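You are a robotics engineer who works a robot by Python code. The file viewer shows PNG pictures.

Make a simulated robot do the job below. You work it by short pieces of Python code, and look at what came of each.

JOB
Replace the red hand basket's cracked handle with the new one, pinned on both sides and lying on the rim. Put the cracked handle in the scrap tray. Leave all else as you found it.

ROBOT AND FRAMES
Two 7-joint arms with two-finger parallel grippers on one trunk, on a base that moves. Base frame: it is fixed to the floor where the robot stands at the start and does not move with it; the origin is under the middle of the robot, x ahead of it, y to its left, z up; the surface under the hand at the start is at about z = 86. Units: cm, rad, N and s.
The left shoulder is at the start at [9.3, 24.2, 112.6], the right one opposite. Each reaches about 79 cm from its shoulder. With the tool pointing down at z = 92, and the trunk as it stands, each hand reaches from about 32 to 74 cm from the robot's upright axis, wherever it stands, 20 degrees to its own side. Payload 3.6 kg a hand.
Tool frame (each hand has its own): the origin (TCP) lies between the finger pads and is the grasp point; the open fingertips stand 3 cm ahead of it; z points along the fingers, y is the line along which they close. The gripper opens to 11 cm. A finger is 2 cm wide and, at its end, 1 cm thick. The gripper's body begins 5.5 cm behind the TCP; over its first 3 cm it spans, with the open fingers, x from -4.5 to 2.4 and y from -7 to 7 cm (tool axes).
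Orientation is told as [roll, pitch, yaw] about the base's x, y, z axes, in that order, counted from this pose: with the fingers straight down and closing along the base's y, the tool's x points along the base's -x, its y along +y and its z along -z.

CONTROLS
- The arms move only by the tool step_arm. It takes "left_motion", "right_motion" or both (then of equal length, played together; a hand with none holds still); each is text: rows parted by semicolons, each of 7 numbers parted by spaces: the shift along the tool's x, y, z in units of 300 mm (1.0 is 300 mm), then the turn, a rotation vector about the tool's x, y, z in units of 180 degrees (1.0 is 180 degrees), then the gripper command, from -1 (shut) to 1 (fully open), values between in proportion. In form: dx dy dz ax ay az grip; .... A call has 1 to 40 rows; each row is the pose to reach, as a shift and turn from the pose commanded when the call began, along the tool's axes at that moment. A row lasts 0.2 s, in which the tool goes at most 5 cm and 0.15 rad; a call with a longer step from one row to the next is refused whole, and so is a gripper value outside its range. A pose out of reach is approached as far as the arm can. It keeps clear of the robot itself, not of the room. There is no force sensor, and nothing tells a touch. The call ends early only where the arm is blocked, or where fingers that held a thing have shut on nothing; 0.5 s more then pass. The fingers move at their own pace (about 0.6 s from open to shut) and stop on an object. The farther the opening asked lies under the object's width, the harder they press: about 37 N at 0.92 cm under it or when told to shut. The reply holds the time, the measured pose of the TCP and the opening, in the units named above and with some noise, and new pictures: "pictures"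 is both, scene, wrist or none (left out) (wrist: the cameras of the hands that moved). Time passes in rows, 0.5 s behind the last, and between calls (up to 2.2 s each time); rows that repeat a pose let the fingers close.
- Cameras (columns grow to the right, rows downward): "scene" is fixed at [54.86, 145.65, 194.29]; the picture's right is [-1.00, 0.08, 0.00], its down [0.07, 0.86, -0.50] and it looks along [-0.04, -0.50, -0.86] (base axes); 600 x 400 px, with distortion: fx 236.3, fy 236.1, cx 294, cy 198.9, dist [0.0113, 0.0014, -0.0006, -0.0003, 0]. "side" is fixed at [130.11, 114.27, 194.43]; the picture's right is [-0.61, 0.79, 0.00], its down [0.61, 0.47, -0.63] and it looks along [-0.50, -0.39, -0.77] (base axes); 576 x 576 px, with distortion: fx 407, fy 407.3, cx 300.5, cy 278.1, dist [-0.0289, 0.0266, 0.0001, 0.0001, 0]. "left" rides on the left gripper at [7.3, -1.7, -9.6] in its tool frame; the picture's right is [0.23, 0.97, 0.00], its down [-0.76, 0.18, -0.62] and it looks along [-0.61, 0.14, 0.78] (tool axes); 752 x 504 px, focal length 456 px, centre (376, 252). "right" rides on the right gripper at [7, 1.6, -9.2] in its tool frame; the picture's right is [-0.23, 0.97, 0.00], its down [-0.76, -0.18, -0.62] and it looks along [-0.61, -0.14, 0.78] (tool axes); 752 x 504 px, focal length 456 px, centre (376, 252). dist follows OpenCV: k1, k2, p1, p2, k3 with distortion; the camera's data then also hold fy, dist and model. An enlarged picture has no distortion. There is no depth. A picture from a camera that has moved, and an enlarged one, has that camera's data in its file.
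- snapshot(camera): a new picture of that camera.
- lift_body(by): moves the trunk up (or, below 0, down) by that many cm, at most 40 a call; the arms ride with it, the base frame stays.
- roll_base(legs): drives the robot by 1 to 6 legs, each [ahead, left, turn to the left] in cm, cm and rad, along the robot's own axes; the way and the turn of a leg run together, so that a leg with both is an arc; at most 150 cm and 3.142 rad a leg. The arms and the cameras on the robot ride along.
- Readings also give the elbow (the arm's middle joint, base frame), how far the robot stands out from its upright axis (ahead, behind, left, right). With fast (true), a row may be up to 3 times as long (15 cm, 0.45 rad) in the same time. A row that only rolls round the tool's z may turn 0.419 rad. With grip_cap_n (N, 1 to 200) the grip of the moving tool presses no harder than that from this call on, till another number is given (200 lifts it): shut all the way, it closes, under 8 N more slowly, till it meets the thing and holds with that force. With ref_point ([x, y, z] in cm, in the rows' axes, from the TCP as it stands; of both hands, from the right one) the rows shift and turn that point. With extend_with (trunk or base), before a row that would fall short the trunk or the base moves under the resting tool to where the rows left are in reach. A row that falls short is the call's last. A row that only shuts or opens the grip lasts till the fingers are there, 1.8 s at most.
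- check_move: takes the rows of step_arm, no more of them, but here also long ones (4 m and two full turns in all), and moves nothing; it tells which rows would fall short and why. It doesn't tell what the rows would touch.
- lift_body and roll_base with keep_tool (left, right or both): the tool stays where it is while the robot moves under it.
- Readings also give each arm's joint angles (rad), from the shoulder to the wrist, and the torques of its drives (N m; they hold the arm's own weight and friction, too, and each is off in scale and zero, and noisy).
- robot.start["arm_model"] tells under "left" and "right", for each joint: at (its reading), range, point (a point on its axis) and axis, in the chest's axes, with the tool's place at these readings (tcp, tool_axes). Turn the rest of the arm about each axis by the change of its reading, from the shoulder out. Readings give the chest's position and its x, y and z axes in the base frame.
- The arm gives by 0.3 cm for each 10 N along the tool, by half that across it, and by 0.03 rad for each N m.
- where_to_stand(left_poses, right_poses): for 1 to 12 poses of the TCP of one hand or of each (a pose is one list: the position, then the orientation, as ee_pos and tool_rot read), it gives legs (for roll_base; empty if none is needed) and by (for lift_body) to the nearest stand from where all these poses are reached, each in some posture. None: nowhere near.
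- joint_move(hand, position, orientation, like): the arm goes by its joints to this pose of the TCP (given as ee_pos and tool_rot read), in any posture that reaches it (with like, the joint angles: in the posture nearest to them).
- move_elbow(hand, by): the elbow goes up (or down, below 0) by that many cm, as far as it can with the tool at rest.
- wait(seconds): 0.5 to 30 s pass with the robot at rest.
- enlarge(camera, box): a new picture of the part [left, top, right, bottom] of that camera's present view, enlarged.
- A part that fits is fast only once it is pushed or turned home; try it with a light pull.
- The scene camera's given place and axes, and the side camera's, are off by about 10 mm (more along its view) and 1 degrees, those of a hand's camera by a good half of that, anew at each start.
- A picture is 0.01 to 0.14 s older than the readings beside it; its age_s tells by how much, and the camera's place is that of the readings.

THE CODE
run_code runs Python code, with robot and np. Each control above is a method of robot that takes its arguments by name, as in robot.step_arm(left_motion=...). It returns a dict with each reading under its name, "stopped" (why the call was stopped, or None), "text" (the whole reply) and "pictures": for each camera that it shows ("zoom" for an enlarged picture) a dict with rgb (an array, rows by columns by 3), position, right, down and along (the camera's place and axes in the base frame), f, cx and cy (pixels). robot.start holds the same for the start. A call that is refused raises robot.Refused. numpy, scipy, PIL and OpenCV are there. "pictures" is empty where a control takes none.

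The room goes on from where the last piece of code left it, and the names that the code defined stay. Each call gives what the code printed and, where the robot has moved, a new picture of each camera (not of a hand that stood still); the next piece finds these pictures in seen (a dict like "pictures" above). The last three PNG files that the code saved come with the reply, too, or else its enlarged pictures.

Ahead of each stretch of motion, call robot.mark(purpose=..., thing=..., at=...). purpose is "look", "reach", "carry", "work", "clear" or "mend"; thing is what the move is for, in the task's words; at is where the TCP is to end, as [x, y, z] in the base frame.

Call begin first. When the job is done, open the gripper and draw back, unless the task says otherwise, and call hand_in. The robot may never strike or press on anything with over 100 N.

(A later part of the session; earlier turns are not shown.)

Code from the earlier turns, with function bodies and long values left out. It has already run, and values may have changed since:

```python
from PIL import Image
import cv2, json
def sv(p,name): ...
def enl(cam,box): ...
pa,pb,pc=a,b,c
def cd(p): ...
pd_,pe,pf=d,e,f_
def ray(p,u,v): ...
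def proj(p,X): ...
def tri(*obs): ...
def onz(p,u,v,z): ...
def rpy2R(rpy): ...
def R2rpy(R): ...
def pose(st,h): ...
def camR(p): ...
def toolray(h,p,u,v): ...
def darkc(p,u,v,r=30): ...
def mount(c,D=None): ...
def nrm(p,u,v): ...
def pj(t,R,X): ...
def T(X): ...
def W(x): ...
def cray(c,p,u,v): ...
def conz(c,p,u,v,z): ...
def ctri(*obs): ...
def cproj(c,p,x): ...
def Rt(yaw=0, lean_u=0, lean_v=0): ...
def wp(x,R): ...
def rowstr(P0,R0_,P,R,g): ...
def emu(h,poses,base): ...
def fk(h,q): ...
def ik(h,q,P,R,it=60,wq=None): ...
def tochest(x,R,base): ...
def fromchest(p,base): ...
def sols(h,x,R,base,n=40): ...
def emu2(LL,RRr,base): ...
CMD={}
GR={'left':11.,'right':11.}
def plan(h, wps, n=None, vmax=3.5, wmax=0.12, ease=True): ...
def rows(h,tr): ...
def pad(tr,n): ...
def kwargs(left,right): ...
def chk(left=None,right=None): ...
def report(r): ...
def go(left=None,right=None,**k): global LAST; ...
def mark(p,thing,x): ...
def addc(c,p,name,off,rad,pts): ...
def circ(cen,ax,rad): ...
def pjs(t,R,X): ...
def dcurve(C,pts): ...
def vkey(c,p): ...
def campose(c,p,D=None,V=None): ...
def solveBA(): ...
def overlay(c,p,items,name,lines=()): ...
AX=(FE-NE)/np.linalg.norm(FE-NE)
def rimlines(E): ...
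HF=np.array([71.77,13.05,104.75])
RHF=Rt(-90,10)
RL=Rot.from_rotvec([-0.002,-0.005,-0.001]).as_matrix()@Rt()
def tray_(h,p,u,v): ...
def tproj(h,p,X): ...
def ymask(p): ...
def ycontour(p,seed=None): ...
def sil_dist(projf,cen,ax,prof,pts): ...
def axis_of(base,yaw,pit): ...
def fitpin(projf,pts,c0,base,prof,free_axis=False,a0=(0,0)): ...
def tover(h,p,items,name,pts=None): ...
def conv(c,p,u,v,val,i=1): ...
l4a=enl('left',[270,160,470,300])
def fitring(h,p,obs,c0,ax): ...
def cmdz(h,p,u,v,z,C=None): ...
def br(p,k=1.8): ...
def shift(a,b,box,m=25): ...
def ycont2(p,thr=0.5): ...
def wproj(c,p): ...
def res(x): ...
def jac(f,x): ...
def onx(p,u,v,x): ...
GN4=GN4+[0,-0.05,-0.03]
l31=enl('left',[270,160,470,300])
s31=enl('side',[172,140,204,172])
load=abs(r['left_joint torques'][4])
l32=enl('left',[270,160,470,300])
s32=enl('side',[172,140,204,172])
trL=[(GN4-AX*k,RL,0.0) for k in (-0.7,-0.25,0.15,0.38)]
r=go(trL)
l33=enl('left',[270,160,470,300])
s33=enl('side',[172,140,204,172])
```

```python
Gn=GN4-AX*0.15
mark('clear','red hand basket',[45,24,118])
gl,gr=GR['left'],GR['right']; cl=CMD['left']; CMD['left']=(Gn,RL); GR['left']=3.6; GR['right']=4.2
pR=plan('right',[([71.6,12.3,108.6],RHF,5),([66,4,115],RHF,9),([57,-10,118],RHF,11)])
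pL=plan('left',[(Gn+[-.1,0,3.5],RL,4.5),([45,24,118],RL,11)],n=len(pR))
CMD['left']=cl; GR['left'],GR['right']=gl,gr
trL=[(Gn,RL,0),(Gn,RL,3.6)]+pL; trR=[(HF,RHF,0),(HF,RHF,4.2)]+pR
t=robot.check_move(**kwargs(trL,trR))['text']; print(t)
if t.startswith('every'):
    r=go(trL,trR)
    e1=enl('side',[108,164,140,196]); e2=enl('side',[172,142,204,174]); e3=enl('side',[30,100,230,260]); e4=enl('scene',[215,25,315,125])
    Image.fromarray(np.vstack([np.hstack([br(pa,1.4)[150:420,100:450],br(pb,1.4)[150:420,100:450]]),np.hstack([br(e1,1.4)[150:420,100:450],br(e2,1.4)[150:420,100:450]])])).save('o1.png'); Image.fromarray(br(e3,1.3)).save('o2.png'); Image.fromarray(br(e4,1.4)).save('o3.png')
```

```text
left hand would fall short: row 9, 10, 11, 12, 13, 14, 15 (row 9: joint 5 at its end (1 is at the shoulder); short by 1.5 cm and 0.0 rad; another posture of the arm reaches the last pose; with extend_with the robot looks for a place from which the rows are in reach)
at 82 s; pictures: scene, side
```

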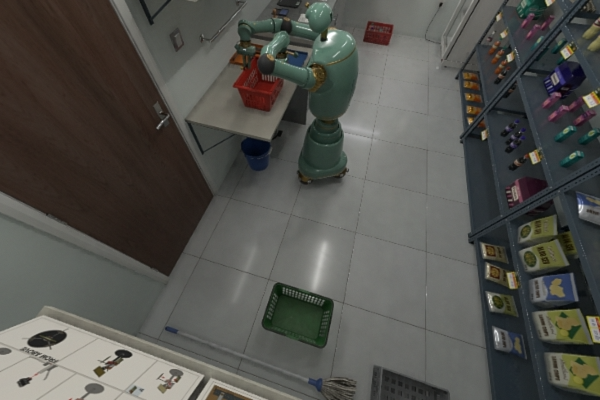

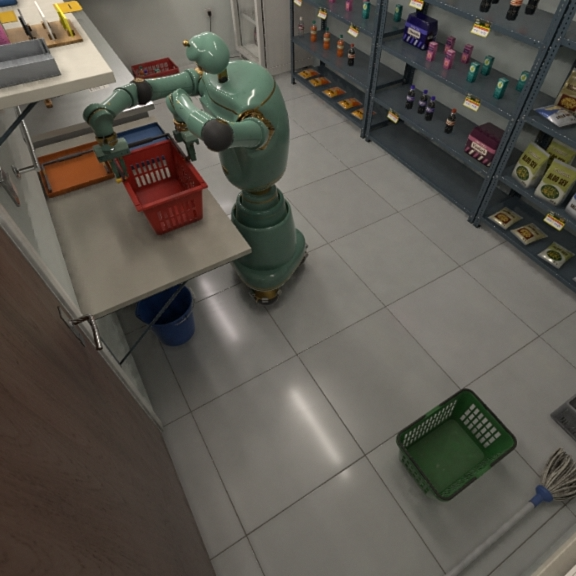

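```python
ok=False
for tgt,Rr in [([46,28,117],Rt(0,-20,-10)),([48,30,116],Rt(0,-25,0)),([55,26,115],Rt(0,-10,0)),([59.6,23.8,114.7],Rt())]:
    CMD['left']=(Gn,RL); GR['left']=3.6
    pL=plan('left',[(Gn+[-.1,0,3.3],RL,4.5),(tgt,Rr,11)],n=len(pR)); CMD['left']=cl; GR['left']=gl
    trL=[(Gn,RL,0),(Gn,RL,3.6)]+pL
    t=robot.check_move(**kwargs(trL,trR))['text']; print(tgt,t)
    if t.startswith('every'): ok=True; break
if ok:
    mark('clear','red hand basket',tgt); r=go(trL,trR)
    e1=enl('side',[108,164,140,196]); e2=enl('side',[172,142,204,174]); e3=enl('side',[30,100,230,260]); e4=enl('scene',[215,25,315,125])
    Image.fromarray(np.vstack([np.hstack([br(pa,1.4)[150:420,100:450],br(pb,1.4)[150:420,100:450]]),np.hstack([br(e1,1.4)[150:420,100:450],br(e2,1.4)[150:420,100:450]])])).save('o1.png'); Image.fromarray(br(e3,1.3)).save('o2.png'); Image.fromarray(br(e4,1.4)).save('o3.png')
```

```text
[46, 28, 117] left hand would fall short: row 12, 13, 14, 15 (row 12: joint 5 at its end (1 is at the shoulder); short by 1.6 cm and 0.035 rad; another posture of the arm reaches the last pose; with extend_with the robot looks for a place from which the rows are in reach)
[48, 30, 116] left hand would fall short: row 10, 11, 12, 13, 14, 15 (row 10: joint 5 at its end (1 is at the shoulder); short by 1.7 cm and 0.052 rad; another posture of the arm reaches the last pose; with extend_with the robot looks for a place from which the rows are in reach)
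[55, 26, 115] left hand would fall short: row 11, 12, 13, 14, 15 (row 11: joint 5 at its end (1 is at the shoulder); short by 2.1 cm and 0.017 rad; another posture of the arm reaches the last pose; with extend_with the robot looks for a place from which the rows are in reach)
[59.6, 23.8, 114.7] left hand would fall short: row 10, 11, 12 (row 10: joint 5 at its end (1 is at the shoulder); short by 1.0 cm and 0.0 rad; another posture of the arm reaches the last pose; with extend_with the robot looks for a place from which the rows are in reach)
at 82 s; pictures: scene, side
```

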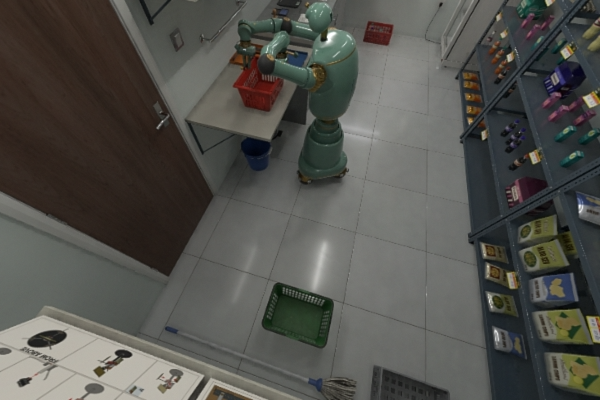

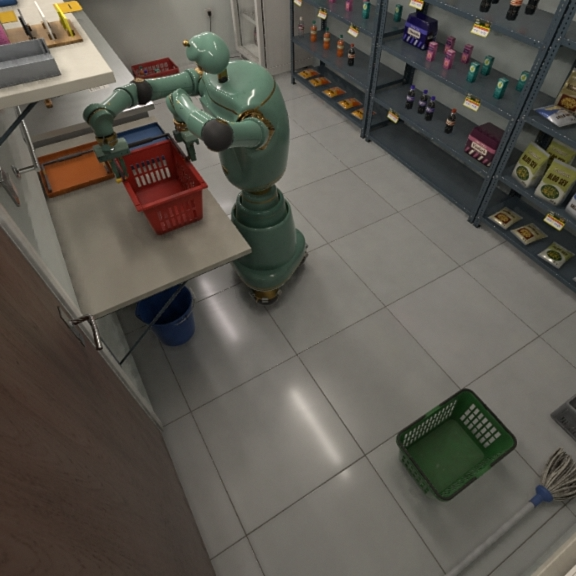

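```python
ok=False
for tgt,Rr in [([50,26,119],Rt(0,0,-25)),([52,26,119],Rt(0,0,-32)),([52,24,117],Rt(0,0,-25)),([52,40,114],Rt(0,0,-15)),([52,45,111],Rt())]:
    CMD['left']=(Gn,RL); GR['left']=3.6
    pL=plan('left',[(Gn+[-.1,0,3.3],RL,4.5),(tgt,Rr,11)],n=len(pR)); CMD['left']=cl; GR['left']=gl
    trL=[(Gn,RL,0),(Gn,RL,3.6)]+pL
    t=robot.check_move(**kwargs(trL,trR))['text']; print(tgt,t)
    if t.startswith('every'): ok=True; break
if ok:
    mark('clear','red hand basket',tgt); r=go(trL,trR)
    e1=enl('side',[108,164,140,196]); e2=enl('side',[172,142,204,174]); e3=enl('side',[30,100,230,260]); e4=enl('scene',[215,25,315,125])
    Image.fromarray(np.vstack([np.hstack([br(pa,1.4)[150:420,100:450],br(pb,1.4)[150:420,100:450]]),np.hstack([br(e1,1.4)[150:420,100:450],br(e2,1.4)[150:420,100:450]])])).save('o1.png'); Image.fromarray(br(e3,1.3)).save('o2.png'); Image.fromarray(br(e4,1.4)).save('o3.png')
```

```text
[50, 26, 119] every row is in reach
t 86.0 stopped None chest [21.0, -3.54, 113.05]
left [ 49.91  25.99 119.15] err [-0.09 -0.01  0.15] [-0.005  0.007  0.003] gap 10.84 elbow [ 34.  53. 128.] 
   q [2.698, 0.981, -1.609, 2.267, 2.712, -2.058, 1.998] tau [7.08, -5.21, 2.49, -2.48, -0.23, -0.26, -0.01]
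right [ 57.13 -10.27 118.11] err [ 0.13 -0.27  0.11] [ 0.003 -0.008 -0.003] gap 11.01 elbow [ 46. -38. 124.] 
   q [2.215, 0.686, -1.333, 1.782, -1.862, 2.271, -1.131] tau [13.89, -0.48, 7.38, -3.37, 0.33, 0.06, -0.11]
at 86 s; pictures: scene, right, left, side, o1.png, o2.png, o3.png
```

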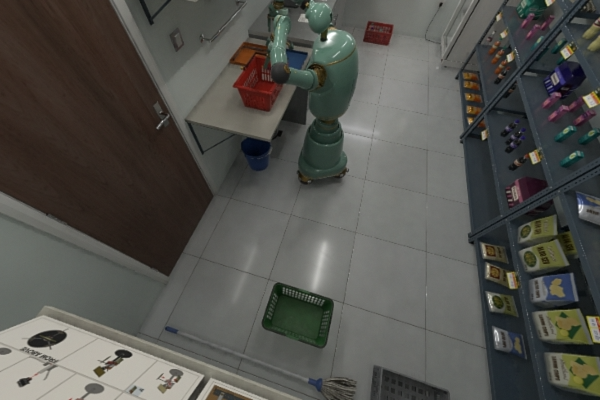

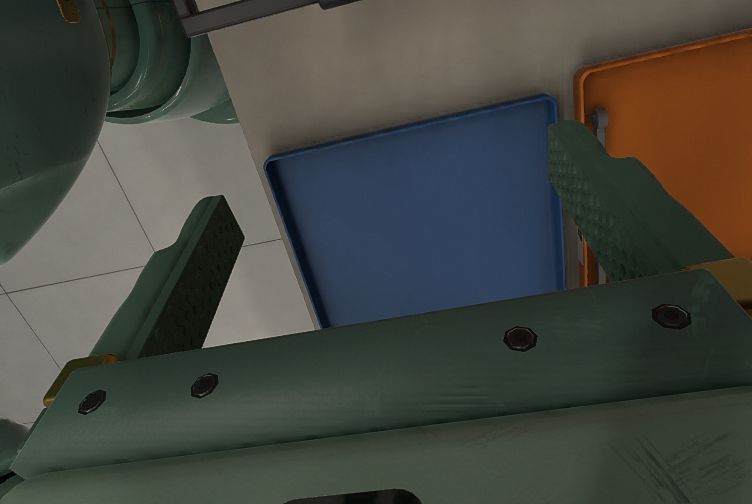

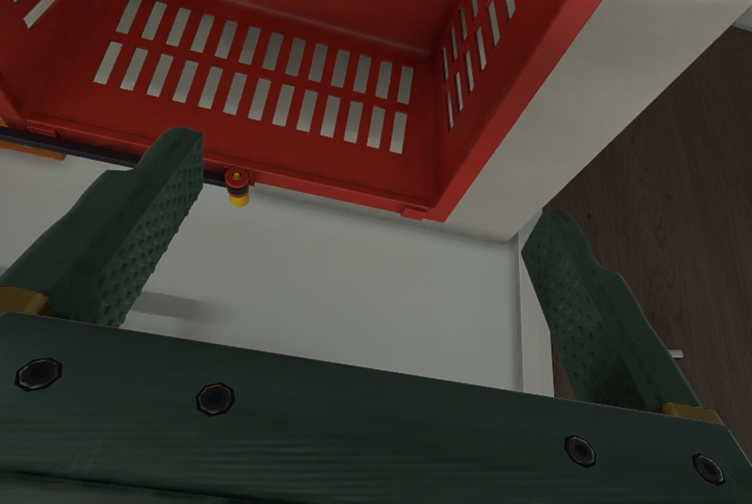

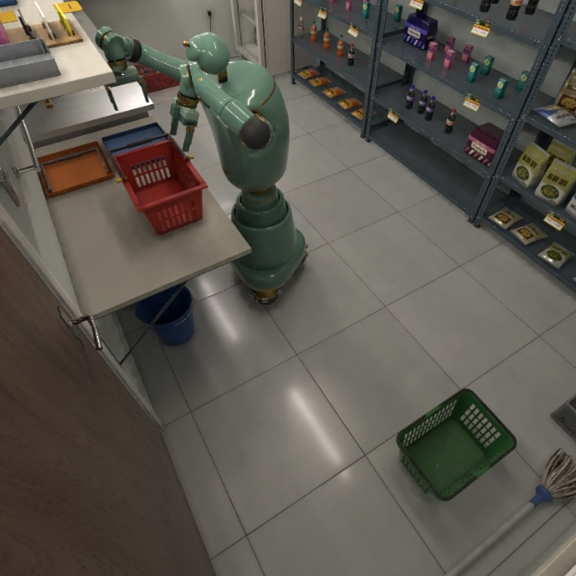

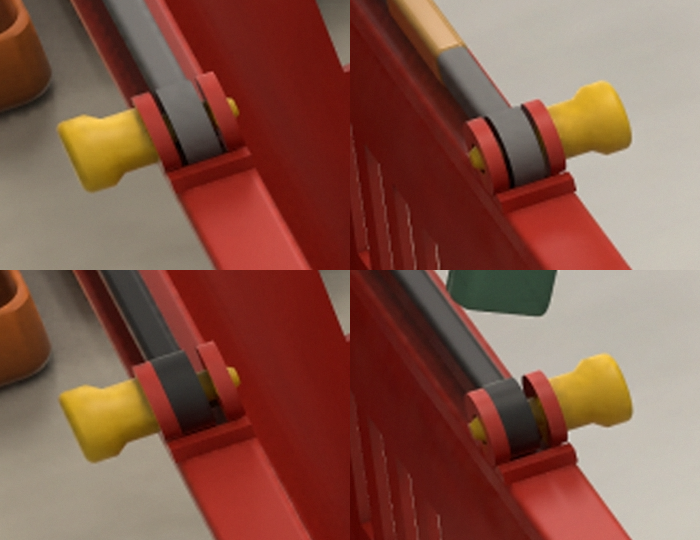

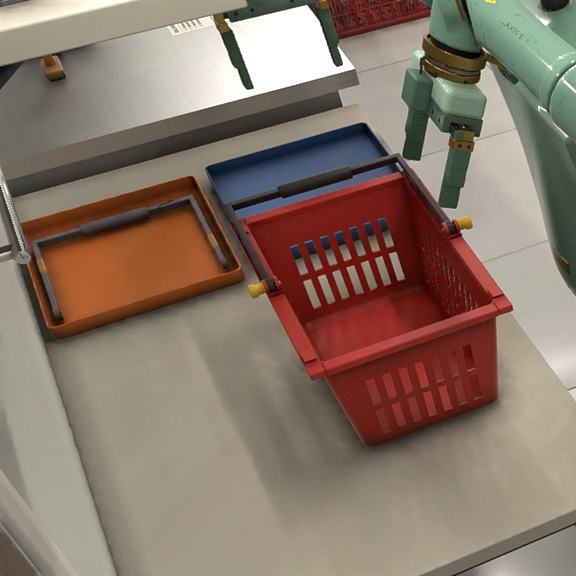

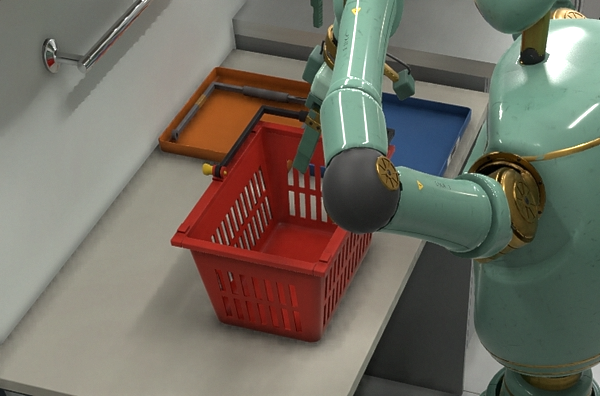

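```python
f1=enl('side',[98,116,178,176]); f2=enl('left',[0,90,270,230])
Image.fromarray(np.hstack([br(pe,1.4),br(f1,1.4)])).save('o1.png'); Image.fromarray(br(f2,2)).save('o2.png')
```

```text
at 86 s; pictures: o1.png, o2.png
```

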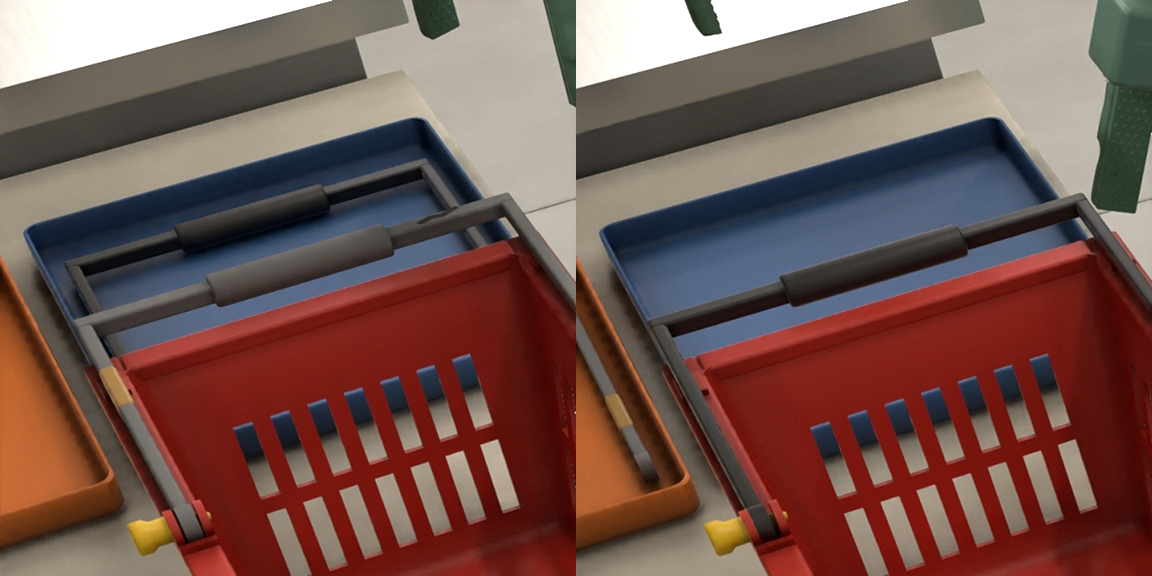

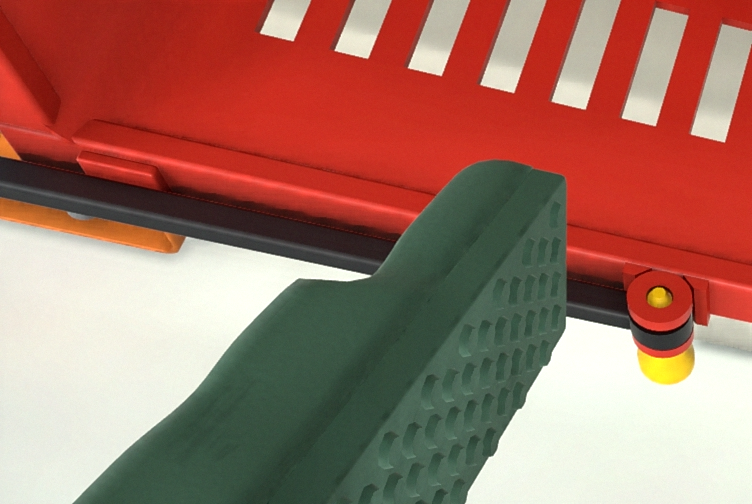

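Request:
hand_in()

```text
Handed in.
```

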